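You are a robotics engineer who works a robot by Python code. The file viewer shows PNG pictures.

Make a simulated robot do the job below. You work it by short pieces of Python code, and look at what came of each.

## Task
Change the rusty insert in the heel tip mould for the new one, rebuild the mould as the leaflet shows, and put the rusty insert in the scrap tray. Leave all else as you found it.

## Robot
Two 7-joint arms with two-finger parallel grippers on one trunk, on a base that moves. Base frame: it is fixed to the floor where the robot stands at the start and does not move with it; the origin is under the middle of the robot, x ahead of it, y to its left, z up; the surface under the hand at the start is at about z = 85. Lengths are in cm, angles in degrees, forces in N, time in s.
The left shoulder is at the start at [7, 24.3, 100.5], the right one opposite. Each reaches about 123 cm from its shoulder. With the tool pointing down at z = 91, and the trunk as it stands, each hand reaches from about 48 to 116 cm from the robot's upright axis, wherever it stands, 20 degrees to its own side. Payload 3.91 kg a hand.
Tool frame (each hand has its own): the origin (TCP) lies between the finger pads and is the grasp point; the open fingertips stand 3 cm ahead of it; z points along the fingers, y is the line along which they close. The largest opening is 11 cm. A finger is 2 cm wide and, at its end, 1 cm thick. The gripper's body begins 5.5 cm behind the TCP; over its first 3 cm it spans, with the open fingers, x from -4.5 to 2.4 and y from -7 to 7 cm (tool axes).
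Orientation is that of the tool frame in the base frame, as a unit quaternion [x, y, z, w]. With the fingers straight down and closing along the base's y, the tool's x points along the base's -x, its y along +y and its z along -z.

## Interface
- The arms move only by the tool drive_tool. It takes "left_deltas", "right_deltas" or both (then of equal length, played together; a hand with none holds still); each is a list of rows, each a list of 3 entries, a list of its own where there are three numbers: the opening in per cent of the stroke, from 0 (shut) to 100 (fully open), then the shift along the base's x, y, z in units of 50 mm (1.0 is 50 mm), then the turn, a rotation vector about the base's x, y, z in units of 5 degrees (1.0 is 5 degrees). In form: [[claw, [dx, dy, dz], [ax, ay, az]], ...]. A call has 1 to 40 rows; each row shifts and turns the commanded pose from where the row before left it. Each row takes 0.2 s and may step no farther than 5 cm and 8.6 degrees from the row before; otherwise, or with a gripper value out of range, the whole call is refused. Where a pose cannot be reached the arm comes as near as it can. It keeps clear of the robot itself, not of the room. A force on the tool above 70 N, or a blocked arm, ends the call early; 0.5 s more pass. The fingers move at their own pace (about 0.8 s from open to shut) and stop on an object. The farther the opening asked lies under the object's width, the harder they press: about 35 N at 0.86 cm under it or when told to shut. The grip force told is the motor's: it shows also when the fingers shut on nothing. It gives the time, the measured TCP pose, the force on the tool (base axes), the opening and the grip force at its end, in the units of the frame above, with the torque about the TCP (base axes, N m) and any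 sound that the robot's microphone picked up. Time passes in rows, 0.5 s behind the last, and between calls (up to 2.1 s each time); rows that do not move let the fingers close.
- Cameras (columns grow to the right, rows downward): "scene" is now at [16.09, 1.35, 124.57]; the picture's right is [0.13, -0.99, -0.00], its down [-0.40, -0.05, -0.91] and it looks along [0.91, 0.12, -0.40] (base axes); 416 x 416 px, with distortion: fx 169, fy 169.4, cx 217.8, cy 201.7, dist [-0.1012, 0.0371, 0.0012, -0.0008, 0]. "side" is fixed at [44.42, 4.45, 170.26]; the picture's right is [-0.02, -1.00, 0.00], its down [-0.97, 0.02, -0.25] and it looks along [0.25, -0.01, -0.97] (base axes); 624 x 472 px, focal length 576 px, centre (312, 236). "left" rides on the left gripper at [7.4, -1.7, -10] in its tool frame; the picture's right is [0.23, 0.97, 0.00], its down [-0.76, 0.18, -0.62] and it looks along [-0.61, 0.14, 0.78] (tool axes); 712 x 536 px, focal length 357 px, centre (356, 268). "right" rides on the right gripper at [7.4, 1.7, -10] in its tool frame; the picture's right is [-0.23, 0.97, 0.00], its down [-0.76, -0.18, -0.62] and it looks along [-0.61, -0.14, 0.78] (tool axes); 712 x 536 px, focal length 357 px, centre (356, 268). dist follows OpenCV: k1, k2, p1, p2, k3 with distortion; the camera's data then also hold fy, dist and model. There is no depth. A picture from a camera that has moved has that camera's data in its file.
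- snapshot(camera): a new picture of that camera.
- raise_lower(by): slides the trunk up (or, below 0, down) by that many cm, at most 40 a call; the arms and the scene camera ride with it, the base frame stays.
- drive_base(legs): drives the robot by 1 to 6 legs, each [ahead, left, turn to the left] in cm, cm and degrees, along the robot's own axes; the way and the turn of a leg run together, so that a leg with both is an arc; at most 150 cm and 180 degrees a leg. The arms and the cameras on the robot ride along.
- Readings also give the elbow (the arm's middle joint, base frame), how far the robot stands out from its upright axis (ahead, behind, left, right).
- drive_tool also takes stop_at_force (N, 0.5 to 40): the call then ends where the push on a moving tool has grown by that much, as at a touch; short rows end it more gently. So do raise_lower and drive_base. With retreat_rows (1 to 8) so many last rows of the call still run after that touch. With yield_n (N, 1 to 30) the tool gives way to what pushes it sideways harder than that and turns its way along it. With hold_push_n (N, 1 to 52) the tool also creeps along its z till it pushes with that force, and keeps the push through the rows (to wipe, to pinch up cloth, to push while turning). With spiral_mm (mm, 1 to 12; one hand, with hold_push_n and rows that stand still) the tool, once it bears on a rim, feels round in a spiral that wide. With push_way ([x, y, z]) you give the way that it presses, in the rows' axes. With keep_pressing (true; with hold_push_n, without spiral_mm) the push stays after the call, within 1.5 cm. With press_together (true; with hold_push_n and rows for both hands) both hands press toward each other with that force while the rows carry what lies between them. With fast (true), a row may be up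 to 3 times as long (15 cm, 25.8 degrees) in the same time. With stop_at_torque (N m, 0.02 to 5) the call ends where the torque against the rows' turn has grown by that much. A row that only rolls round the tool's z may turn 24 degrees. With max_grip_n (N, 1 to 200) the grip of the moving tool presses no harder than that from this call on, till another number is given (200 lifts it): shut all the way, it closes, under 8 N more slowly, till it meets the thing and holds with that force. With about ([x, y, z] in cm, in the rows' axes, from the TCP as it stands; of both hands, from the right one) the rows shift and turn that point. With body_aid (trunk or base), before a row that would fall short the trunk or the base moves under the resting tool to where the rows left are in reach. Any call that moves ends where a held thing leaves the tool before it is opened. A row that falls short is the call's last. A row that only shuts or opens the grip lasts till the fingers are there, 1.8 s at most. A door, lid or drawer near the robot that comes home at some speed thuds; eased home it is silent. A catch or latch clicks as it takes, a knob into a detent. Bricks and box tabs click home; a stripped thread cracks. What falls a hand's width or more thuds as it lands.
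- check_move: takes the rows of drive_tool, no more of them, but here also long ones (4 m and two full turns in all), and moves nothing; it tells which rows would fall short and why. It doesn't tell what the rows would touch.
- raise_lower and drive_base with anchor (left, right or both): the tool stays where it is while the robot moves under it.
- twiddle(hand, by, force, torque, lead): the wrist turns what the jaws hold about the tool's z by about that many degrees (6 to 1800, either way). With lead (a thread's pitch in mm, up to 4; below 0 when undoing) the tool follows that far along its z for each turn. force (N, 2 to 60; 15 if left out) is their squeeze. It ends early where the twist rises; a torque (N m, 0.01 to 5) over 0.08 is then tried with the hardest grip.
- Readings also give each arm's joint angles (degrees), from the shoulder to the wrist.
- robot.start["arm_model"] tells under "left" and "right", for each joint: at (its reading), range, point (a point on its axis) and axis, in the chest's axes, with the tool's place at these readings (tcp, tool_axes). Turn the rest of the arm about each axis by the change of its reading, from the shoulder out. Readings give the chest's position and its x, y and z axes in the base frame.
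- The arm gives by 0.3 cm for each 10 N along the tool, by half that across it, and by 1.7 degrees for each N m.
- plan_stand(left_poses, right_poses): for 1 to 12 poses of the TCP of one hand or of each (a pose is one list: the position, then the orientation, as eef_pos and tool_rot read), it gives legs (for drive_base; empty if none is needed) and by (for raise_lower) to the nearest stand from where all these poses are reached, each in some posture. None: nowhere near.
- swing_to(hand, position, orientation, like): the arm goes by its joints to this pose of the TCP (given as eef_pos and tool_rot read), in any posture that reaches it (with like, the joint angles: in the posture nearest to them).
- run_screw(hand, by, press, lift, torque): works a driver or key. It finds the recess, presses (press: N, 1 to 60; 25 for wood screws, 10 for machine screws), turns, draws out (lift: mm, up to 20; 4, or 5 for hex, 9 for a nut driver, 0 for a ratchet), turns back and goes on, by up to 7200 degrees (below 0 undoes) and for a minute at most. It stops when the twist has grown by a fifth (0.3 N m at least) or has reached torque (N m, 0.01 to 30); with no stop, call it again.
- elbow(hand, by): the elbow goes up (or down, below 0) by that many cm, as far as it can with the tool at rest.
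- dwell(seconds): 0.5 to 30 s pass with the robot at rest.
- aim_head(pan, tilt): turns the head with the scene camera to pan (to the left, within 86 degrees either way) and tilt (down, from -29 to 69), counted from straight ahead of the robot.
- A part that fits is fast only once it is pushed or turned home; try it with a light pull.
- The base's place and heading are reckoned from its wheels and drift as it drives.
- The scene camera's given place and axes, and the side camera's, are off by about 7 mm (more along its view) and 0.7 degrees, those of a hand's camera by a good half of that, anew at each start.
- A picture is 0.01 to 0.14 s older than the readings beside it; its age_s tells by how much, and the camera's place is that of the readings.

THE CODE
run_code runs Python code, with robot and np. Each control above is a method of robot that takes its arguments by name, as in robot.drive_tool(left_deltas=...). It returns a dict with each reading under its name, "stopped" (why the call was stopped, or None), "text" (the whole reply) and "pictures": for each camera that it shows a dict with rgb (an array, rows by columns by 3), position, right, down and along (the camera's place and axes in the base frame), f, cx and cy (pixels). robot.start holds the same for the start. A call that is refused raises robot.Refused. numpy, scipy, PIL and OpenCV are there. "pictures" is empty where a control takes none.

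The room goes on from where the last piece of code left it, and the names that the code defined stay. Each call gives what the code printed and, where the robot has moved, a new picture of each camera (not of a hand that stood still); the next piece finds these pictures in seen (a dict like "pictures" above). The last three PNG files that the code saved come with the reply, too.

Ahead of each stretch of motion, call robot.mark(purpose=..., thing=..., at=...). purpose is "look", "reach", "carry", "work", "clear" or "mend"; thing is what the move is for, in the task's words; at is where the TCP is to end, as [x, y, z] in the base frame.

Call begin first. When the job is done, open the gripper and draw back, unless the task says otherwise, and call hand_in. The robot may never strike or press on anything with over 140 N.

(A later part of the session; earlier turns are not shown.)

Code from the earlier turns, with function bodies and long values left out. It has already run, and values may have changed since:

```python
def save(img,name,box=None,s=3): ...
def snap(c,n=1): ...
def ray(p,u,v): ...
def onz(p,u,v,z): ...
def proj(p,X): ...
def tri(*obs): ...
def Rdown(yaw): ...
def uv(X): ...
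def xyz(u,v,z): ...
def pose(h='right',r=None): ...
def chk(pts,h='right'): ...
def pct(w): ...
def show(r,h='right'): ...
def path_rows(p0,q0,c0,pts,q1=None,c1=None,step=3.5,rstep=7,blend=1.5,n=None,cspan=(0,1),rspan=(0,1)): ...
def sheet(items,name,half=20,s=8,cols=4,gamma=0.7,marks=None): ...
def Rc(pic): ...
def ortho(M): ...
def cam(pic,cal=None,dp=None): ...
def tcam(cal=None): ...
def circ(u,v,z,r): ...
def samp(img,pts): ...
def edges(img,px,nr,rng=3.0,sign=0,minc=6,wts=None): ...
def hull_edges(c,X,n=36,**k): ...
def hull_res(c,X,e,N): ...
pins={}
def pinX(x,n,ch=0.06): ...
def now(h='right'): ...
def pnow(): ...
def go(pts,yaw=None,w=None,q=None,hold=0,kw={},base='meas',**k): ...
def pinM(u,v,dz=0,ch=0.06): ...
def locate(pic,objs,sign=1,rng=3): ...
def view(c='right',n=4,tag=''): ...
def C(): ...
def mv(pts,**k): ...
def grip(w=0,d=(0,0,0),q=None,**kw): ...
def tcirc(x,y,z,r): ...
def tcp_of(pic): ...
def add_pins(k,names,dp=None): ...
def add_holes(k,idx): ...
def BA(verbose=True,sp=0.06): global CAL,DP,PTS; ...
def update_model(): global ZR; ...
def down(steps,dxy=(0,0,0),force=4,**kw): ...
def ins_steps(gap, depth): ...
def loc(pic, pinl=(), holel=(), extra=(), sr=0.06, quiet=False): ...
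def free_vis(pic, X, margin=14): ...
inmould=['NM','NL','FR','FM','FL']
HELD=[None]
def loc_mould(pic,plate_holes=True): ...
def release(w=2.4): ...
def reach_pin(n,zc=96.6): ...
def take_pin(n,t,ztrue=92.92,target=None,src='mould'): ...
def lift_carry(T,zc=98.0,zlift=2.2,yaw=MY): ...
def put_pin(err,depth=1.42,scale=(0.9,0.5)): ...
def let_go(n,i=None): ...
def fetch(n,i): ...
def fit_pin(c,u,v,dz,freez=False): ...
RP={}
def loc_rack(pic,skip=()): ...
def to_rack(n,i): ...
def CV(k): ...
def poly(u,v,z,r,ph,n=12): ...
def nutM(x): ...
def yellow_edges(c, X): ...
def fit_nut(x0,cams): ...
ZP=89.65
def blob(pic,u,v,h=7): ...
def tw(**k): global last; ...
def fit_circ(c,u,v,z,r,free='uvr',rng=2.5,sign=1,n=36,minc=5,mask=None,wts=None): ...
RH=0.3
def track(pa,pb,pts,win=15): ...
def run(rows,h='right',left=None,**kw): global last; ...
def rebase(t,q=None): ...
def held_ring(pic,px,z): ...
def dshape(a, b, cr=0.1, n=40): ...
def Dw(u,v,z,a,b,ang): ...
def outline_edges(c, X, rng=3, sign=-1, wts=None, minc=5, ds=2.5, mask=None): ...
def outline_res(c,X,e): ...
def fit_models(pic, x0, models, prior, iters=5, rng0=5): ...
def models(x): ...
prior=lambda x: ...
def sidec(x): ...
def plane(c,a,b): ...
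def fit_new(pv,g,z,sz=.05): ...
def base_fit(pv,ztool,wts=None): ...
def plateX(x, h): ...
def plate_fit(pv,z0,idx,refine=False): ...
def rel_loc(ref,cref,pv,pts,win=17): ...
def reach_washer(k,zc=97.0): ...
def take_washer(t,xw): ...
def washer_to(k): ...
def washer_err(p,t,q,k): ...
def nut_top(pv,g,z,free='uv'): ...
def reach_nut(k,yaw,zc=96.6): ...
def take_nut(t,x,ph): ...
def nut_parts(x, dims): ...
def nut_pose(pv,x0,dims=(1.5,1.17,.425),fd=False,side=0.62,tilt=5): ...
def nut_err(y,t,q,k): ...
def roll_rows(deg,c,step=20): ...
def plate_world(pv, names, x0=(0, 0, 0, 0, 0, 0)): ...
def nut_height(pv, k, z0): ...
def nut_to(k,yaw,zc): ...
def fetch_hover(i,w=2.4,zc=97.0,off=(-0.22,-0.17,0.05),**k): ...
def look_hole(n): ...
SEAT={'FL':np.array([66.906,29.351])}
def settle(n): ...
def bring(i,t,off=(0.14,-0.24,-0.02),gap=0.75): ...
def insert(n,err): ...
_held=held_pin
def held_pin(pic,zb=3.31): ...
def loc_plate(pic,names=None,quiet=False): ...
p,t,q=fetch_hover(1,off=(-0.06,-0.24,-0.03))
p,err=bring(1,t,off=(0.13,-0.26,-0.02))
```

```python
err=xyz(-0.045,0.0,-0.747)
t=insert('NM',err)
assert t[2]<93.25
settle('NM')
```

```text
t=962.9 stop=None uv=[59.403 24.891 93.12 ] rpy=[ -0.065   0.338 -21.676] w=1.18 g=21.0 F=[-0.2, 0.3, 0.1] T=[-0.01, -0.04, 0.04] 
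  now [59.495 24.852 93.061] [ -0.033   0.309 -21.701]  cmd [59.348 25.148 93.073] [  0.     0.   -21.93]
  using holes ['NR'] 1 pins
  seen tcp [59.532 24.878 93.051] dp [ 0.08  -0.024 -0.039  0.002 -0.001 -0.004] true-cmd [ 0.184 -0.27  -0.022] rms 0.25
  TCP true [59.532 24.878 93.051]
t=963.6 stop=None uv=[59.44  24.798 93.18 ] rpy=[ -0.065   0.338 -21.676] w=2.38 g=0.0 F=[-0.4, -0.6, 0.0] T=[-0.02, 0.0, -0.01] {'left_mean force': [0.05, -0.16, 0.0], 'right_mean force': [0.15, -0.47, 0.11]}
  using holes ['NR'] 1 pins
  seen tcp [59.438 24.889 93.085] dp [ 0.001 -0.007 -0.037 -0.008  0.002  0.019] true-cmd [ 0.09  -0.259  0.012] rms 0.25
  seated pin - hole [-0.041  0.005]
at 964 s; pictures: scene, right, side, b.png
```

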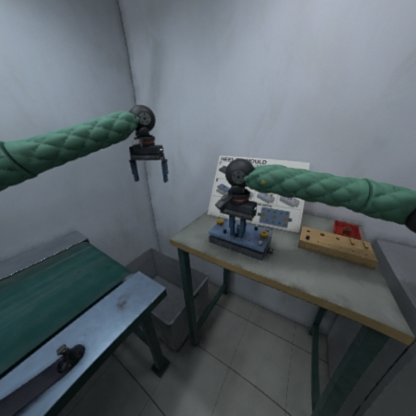

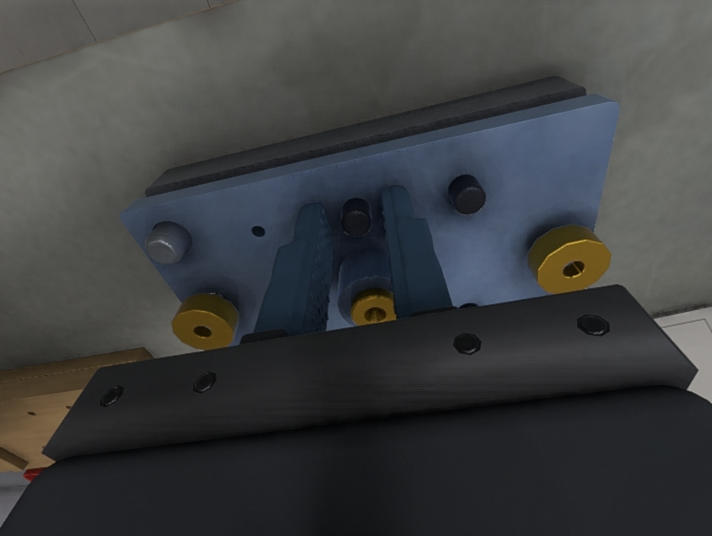

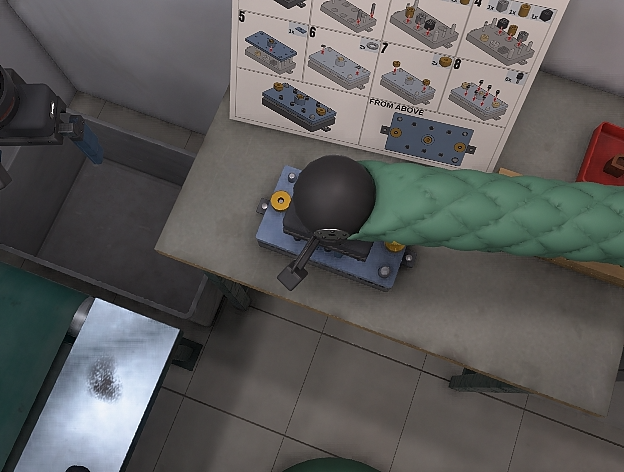

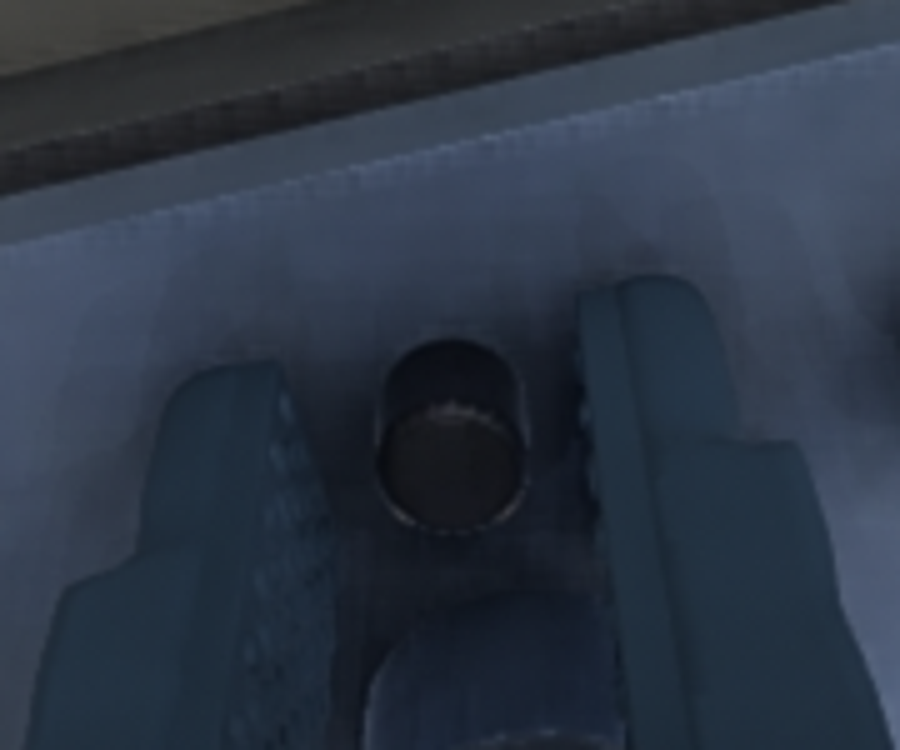

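```python
p,t,q=fetch_hover(0,off=(-0.03,-0.24,-0.01))
assert np.linalg.norm(RP[0][:2]-uv(t)[:2])<0.35
p,err=bring(0,t,off=(0.12,-0.30,-0.01))
```

```text
t=967.4 stop=None uv=[72.081  2.407 92.5  ] rpy=[  0.048   0.359 -21.788] w=2.38 g=0.0 F=[-0.8, 0.0, 0.6] T=[-0.03, 0.0, 0.0] 
  now [71.947  2.354 92.542] [ -0.034   0.38  -21.745]  cmd [71.97   2.495 92.51 ] [  0.     0.   -21.93]
  using 1 pins 5 holes
  seen tcp [71.95   2.272 92.489] dp [-0.1   -0.077 -0.032 -0.     0.001  0.006] true-cmd [-0.02  -0.223 -0.021] rms 0.45
  pin under tcp by [-0.01  -0.017] z 92.48856544538432
t=969.2 stop=None uv=[71.975  2.322 91.5  ] rpy=[  0.022  -0.113 -21.788] w=1.16 g=21.2 F=[0.2, -0.5, -0.1] T=[0.0, 0.0, 0.0] 
  held pin (tool x,y,z of head base) [-0.035 -0.027  3.363] 34 0.23838235539755528
t=970.5 stop=None uv=[71.892  2.343 93.85 ] rpy=[  0.      0.    -21.676] w=1.16 g=21.4 F=[-0.7, -0.3, -0.7] T=[-0.03, -0.01, 0.0] 
  now [72.049  2.221 93.792] [  0.02   -0.022 -21.782]  cmd [71.98   2.478 93.745] [  0.     0.   -21.93]
t=973.9 stop=None uv=[59.417 20.417 95.34 ] rpy=[  0.      0.    -21.901] w=1.16 g=21.6 F=[-0.3, 0.4, 0.2] T=[0.03, -0.01, -0.02] 
  now [59.374 20.265 95.191] [ -0.038  -0.073 -21.798]  cmd [59.297 20.572 95.26 ] [  0.     0.   -21.93]
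  using holes [] 2 pins
  seen tcp [59.355 20.344 95.293] dp [-0.037  0.017  0.028  0.002 -0.001  0.006] true-cmd [ 0.058 -0.228  0.033] rms 0.39
  held pin (tool x,y,z of head base) [-0.04  -0.015  3.346] 34 0.24786589408192736
  err (u,v,z) [ 0.042 -0.056 -0.794]
  hole px [355.17  189.423] tip px [356.095 195.919]
at 974 s; pictures: scene, right, side, a.png
```

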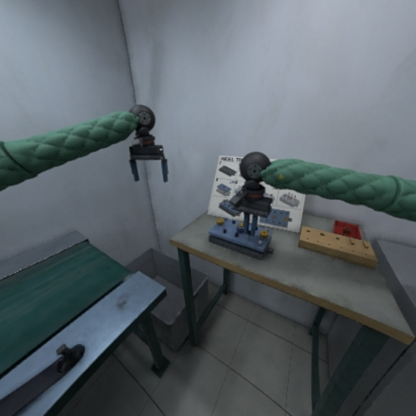

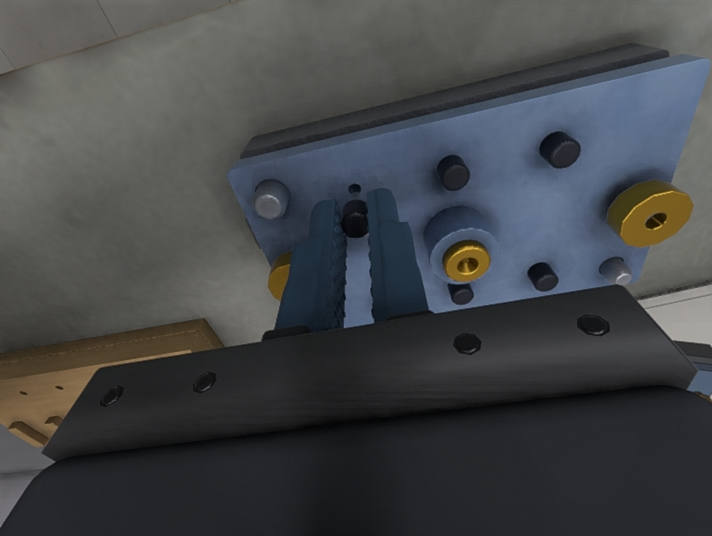

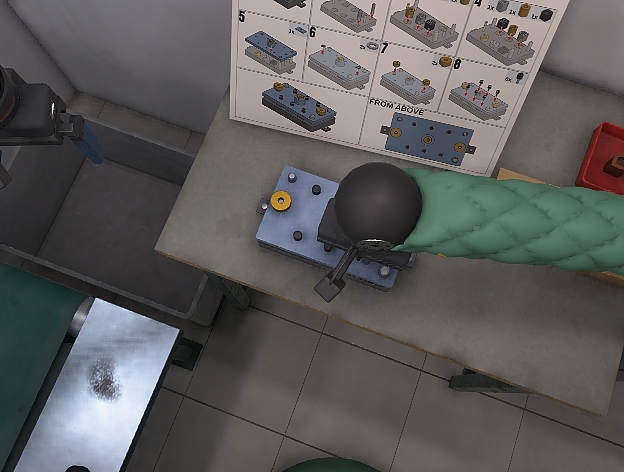

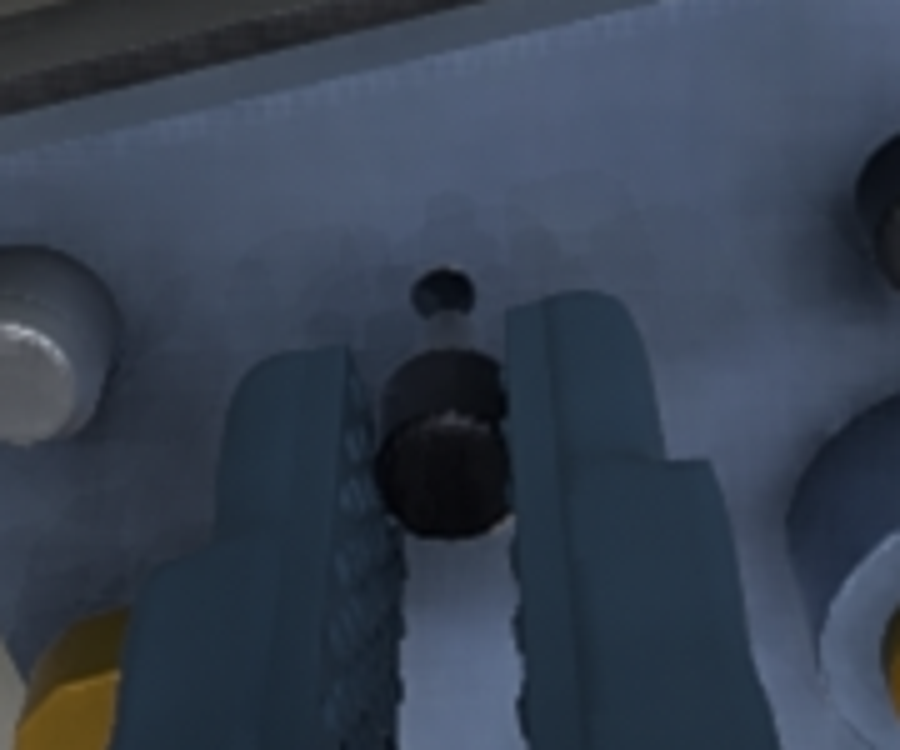

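```python
err=xyz(0.015,-0.085,-0.79)
t=insert('NR',err)
assert t[2]<93.25
settle('NR')
```

```text
t=976.1 stop=None uv=[59.419 20.193 92.95 ] rpy=[  0.      0.    -21.676] w=1.16 g=20.9 F=[0.1, -0.2, -0.1] T=[0.0, -0.01, 0.0] 
  now [59.392 20.229 92.956] [ -0.059   0.048 -21.746]  cmd [59.325 20.514 93.02 ] [  0.     0.   -21.93]
  using holes [] 2 pins
  seen tcp [59.406 20.259 93.028] dp [ 0.018  0.044  0.075  0.001 -0.001  0.01 ] true-cmd [ 0.081 -0.256  0.008] rms 0.44
  TCP true [59.406 20.259 93.028]
t=976.7 stop=None uv=[59.466 20.372 93.02 ] rpy=[ -0.134   0.091 -21.676] w=2.34 g=0.0 F=[0.6, 0.4, 0.8] T=[0.0, 0.0, 0.04] {'left_mean force': [0.59, 0.08, -0.03], 'right_mean force': [-0.05, -0.42, -0.18]}
  using holes [] 2 pins
  seen tcp [59.393 20.347 93.077] dp [-0.066  0.068  0.033  0.003 -0.002  0.004] true-cmd [ 0.068 -0.168  0.057] rms 0.4
  seated pin - hole [-0.053  0.017]
at 977 s; pictures: scene, right, side, b.png
```

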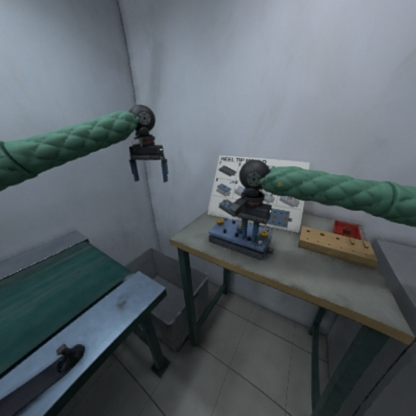

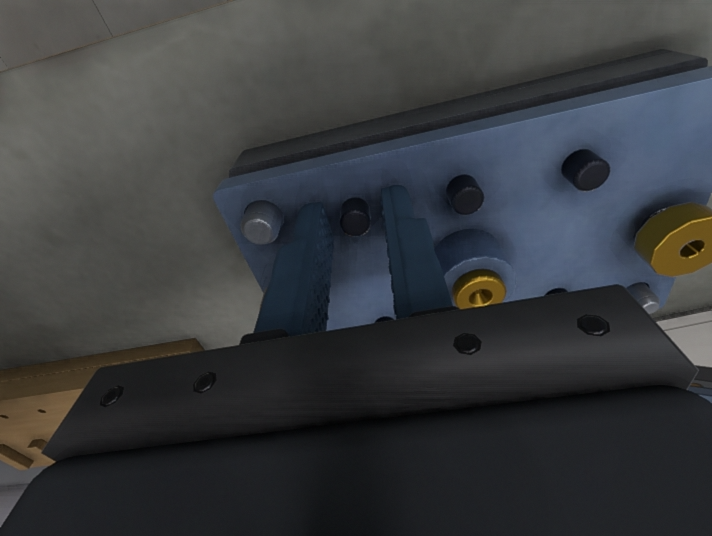

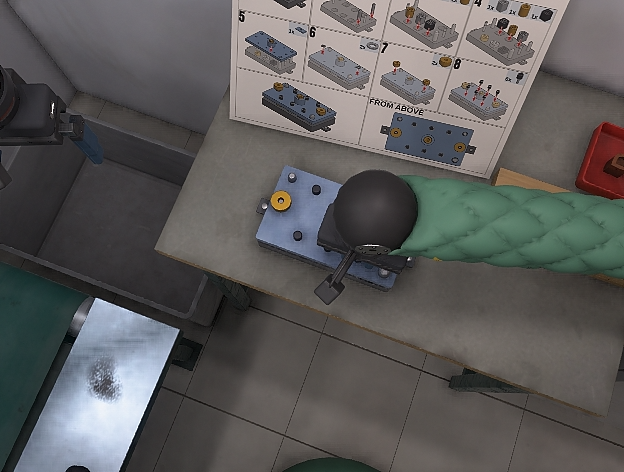

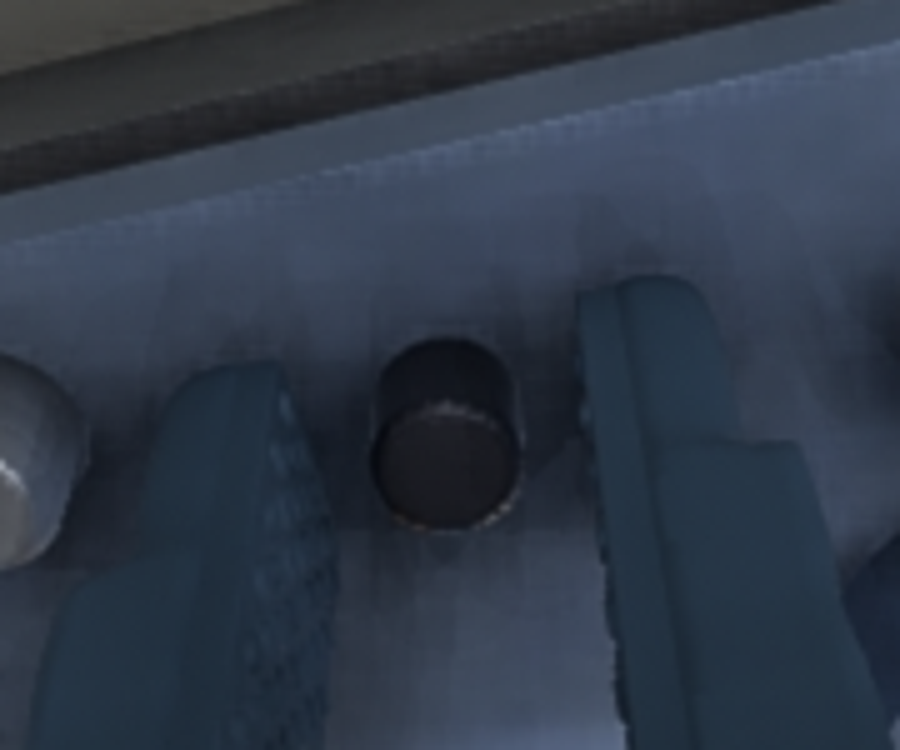

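```python
T=np.array([54.,-17.,107.]); c=C()
robot.mark(purpose='clear',thing='mould',at=list(T))
r=mv([[c[0],c[1],102.],T],w=11,blend=4.0,cspan=(0.35,1),kw=dict(max_grip_n=200))
s=snap('side',8); s0=robot.start['pictures']['side']
from PIL import Image
def crop(im,box,k): return np.array(Image.fromarray(np.asarray(im).astype(np.uint8)).crop(box).resize(((box[2]-box[0])*k,(box[3]-box[1])*k),Image.BICUBIC))
box=(240,150,430,305)
Image.fromarray(np.hstack([crop(s0['rgb'],box,4),crop(s['rgb'],box,4)])).save('a.png')
Image.fromarray(np.hstack([s0['rgb'],s['rgb'].astype(np.uint8)])).save('b.png')
sc=snap('scene',6); box=(150,130,416,330)
Image.fromarray(np.hstack([crop(robot.start['pictures']['scene']['rgb'],box,3),crop(sc['rgb'],box,3)])).save('c.png')
```

```text
t=979.4 stop=None uv=[ 56.592   3.726 107.12 ] rpy=[ -0.113  -0.022 -21.676] w=11.02 g=0.1 F=[0.0, 0.3, 0.1] T=[0.02, 0.0, -0.01] 
  now [ 56.613   3.536 107.009] [ -0.192   0.053 -21.725]  cmd [ 56.48    3.875 107.   ] [  0.     0.   -21.93]
at 979 s; pictures: scene, right, side, a.png, b.png, c.png
```

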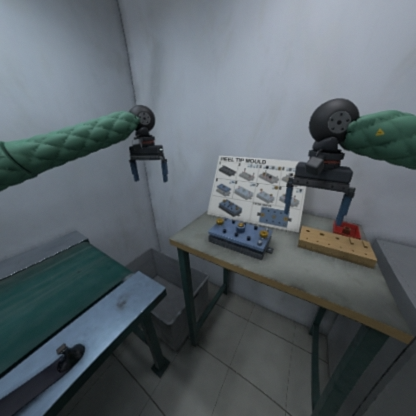

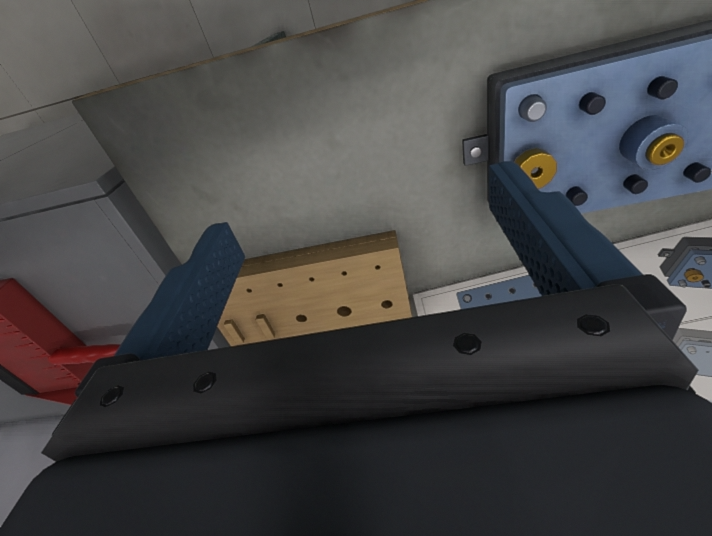

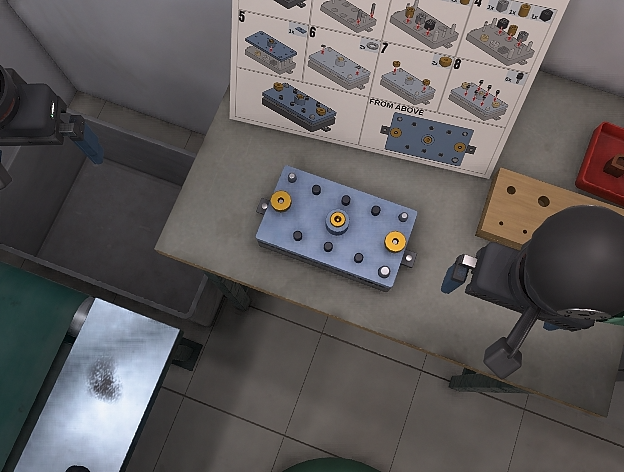

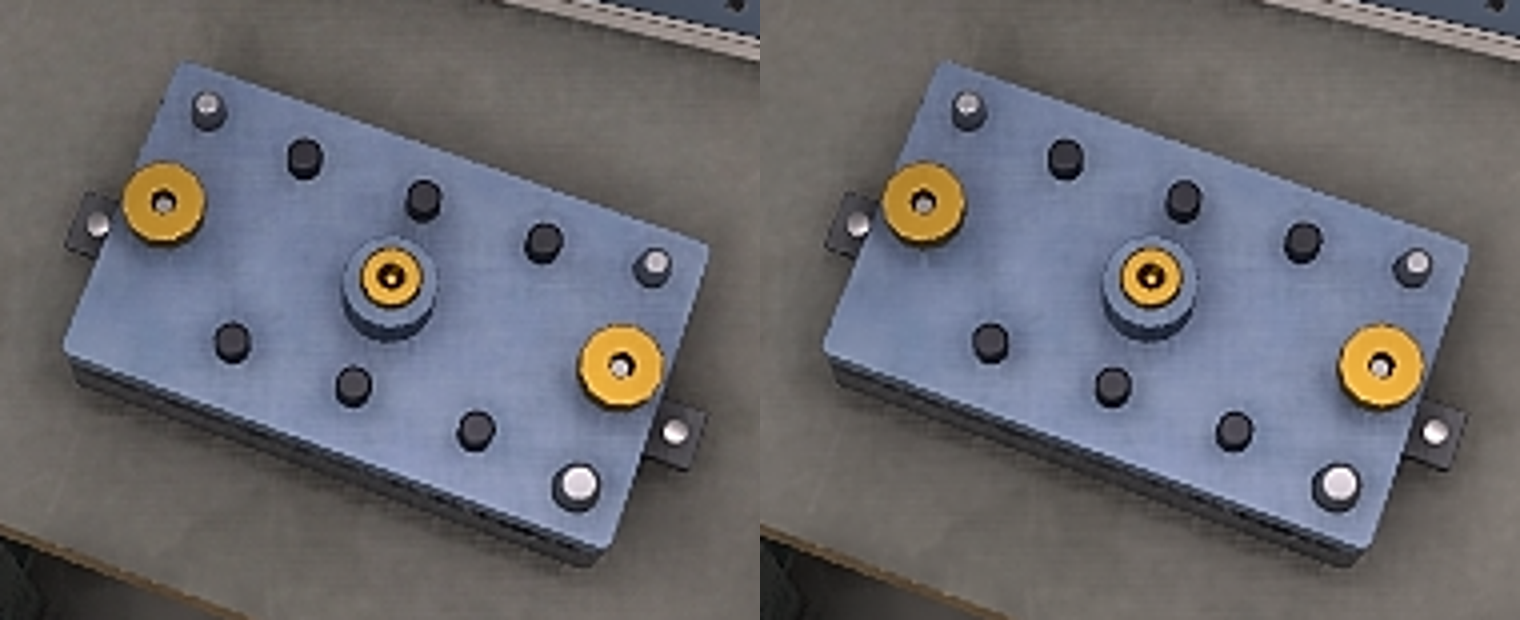

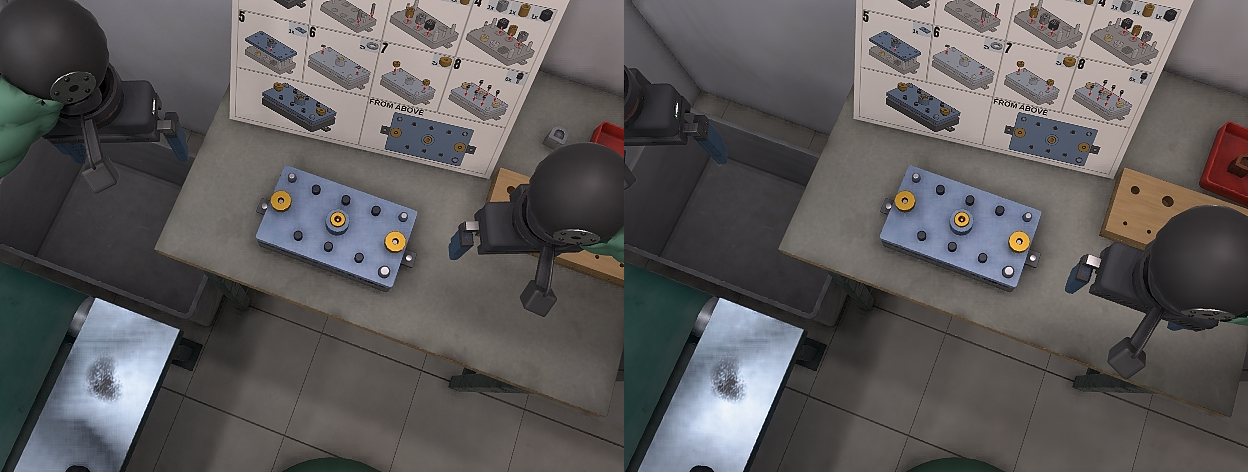

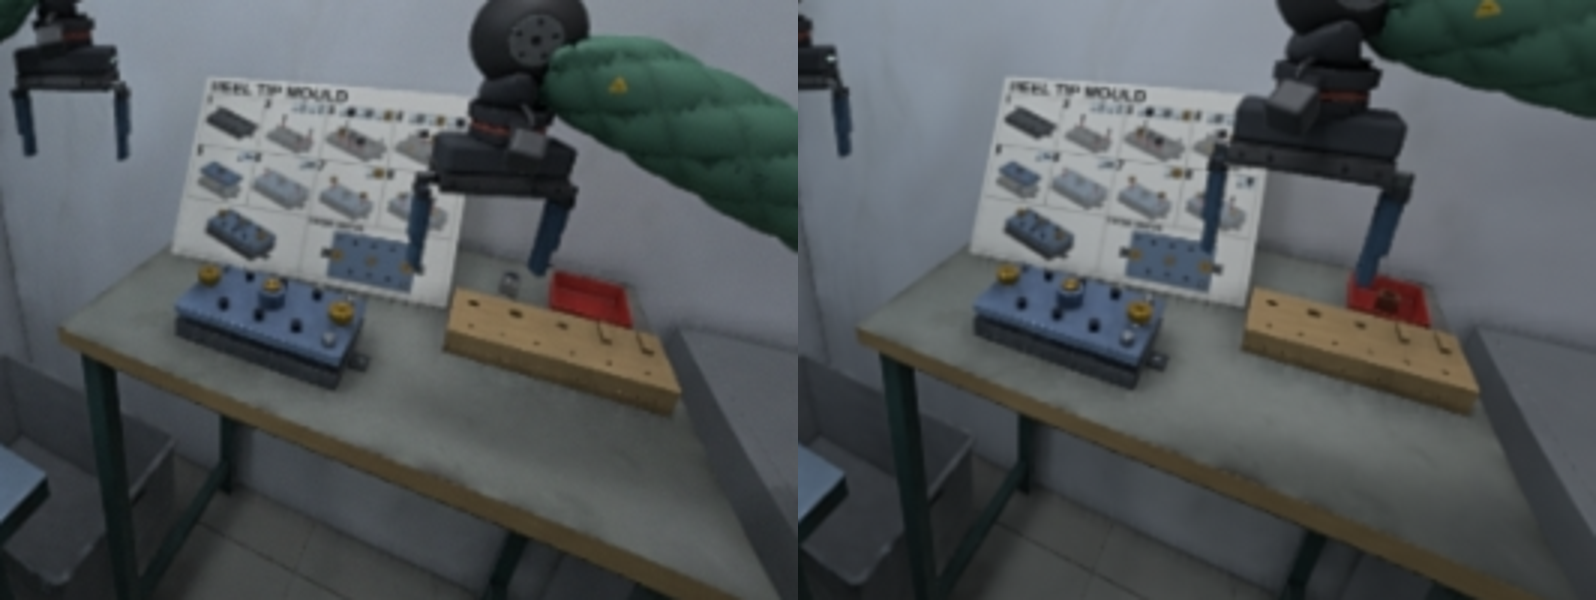

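Request:
hand_in()

```text
Handed in.
```

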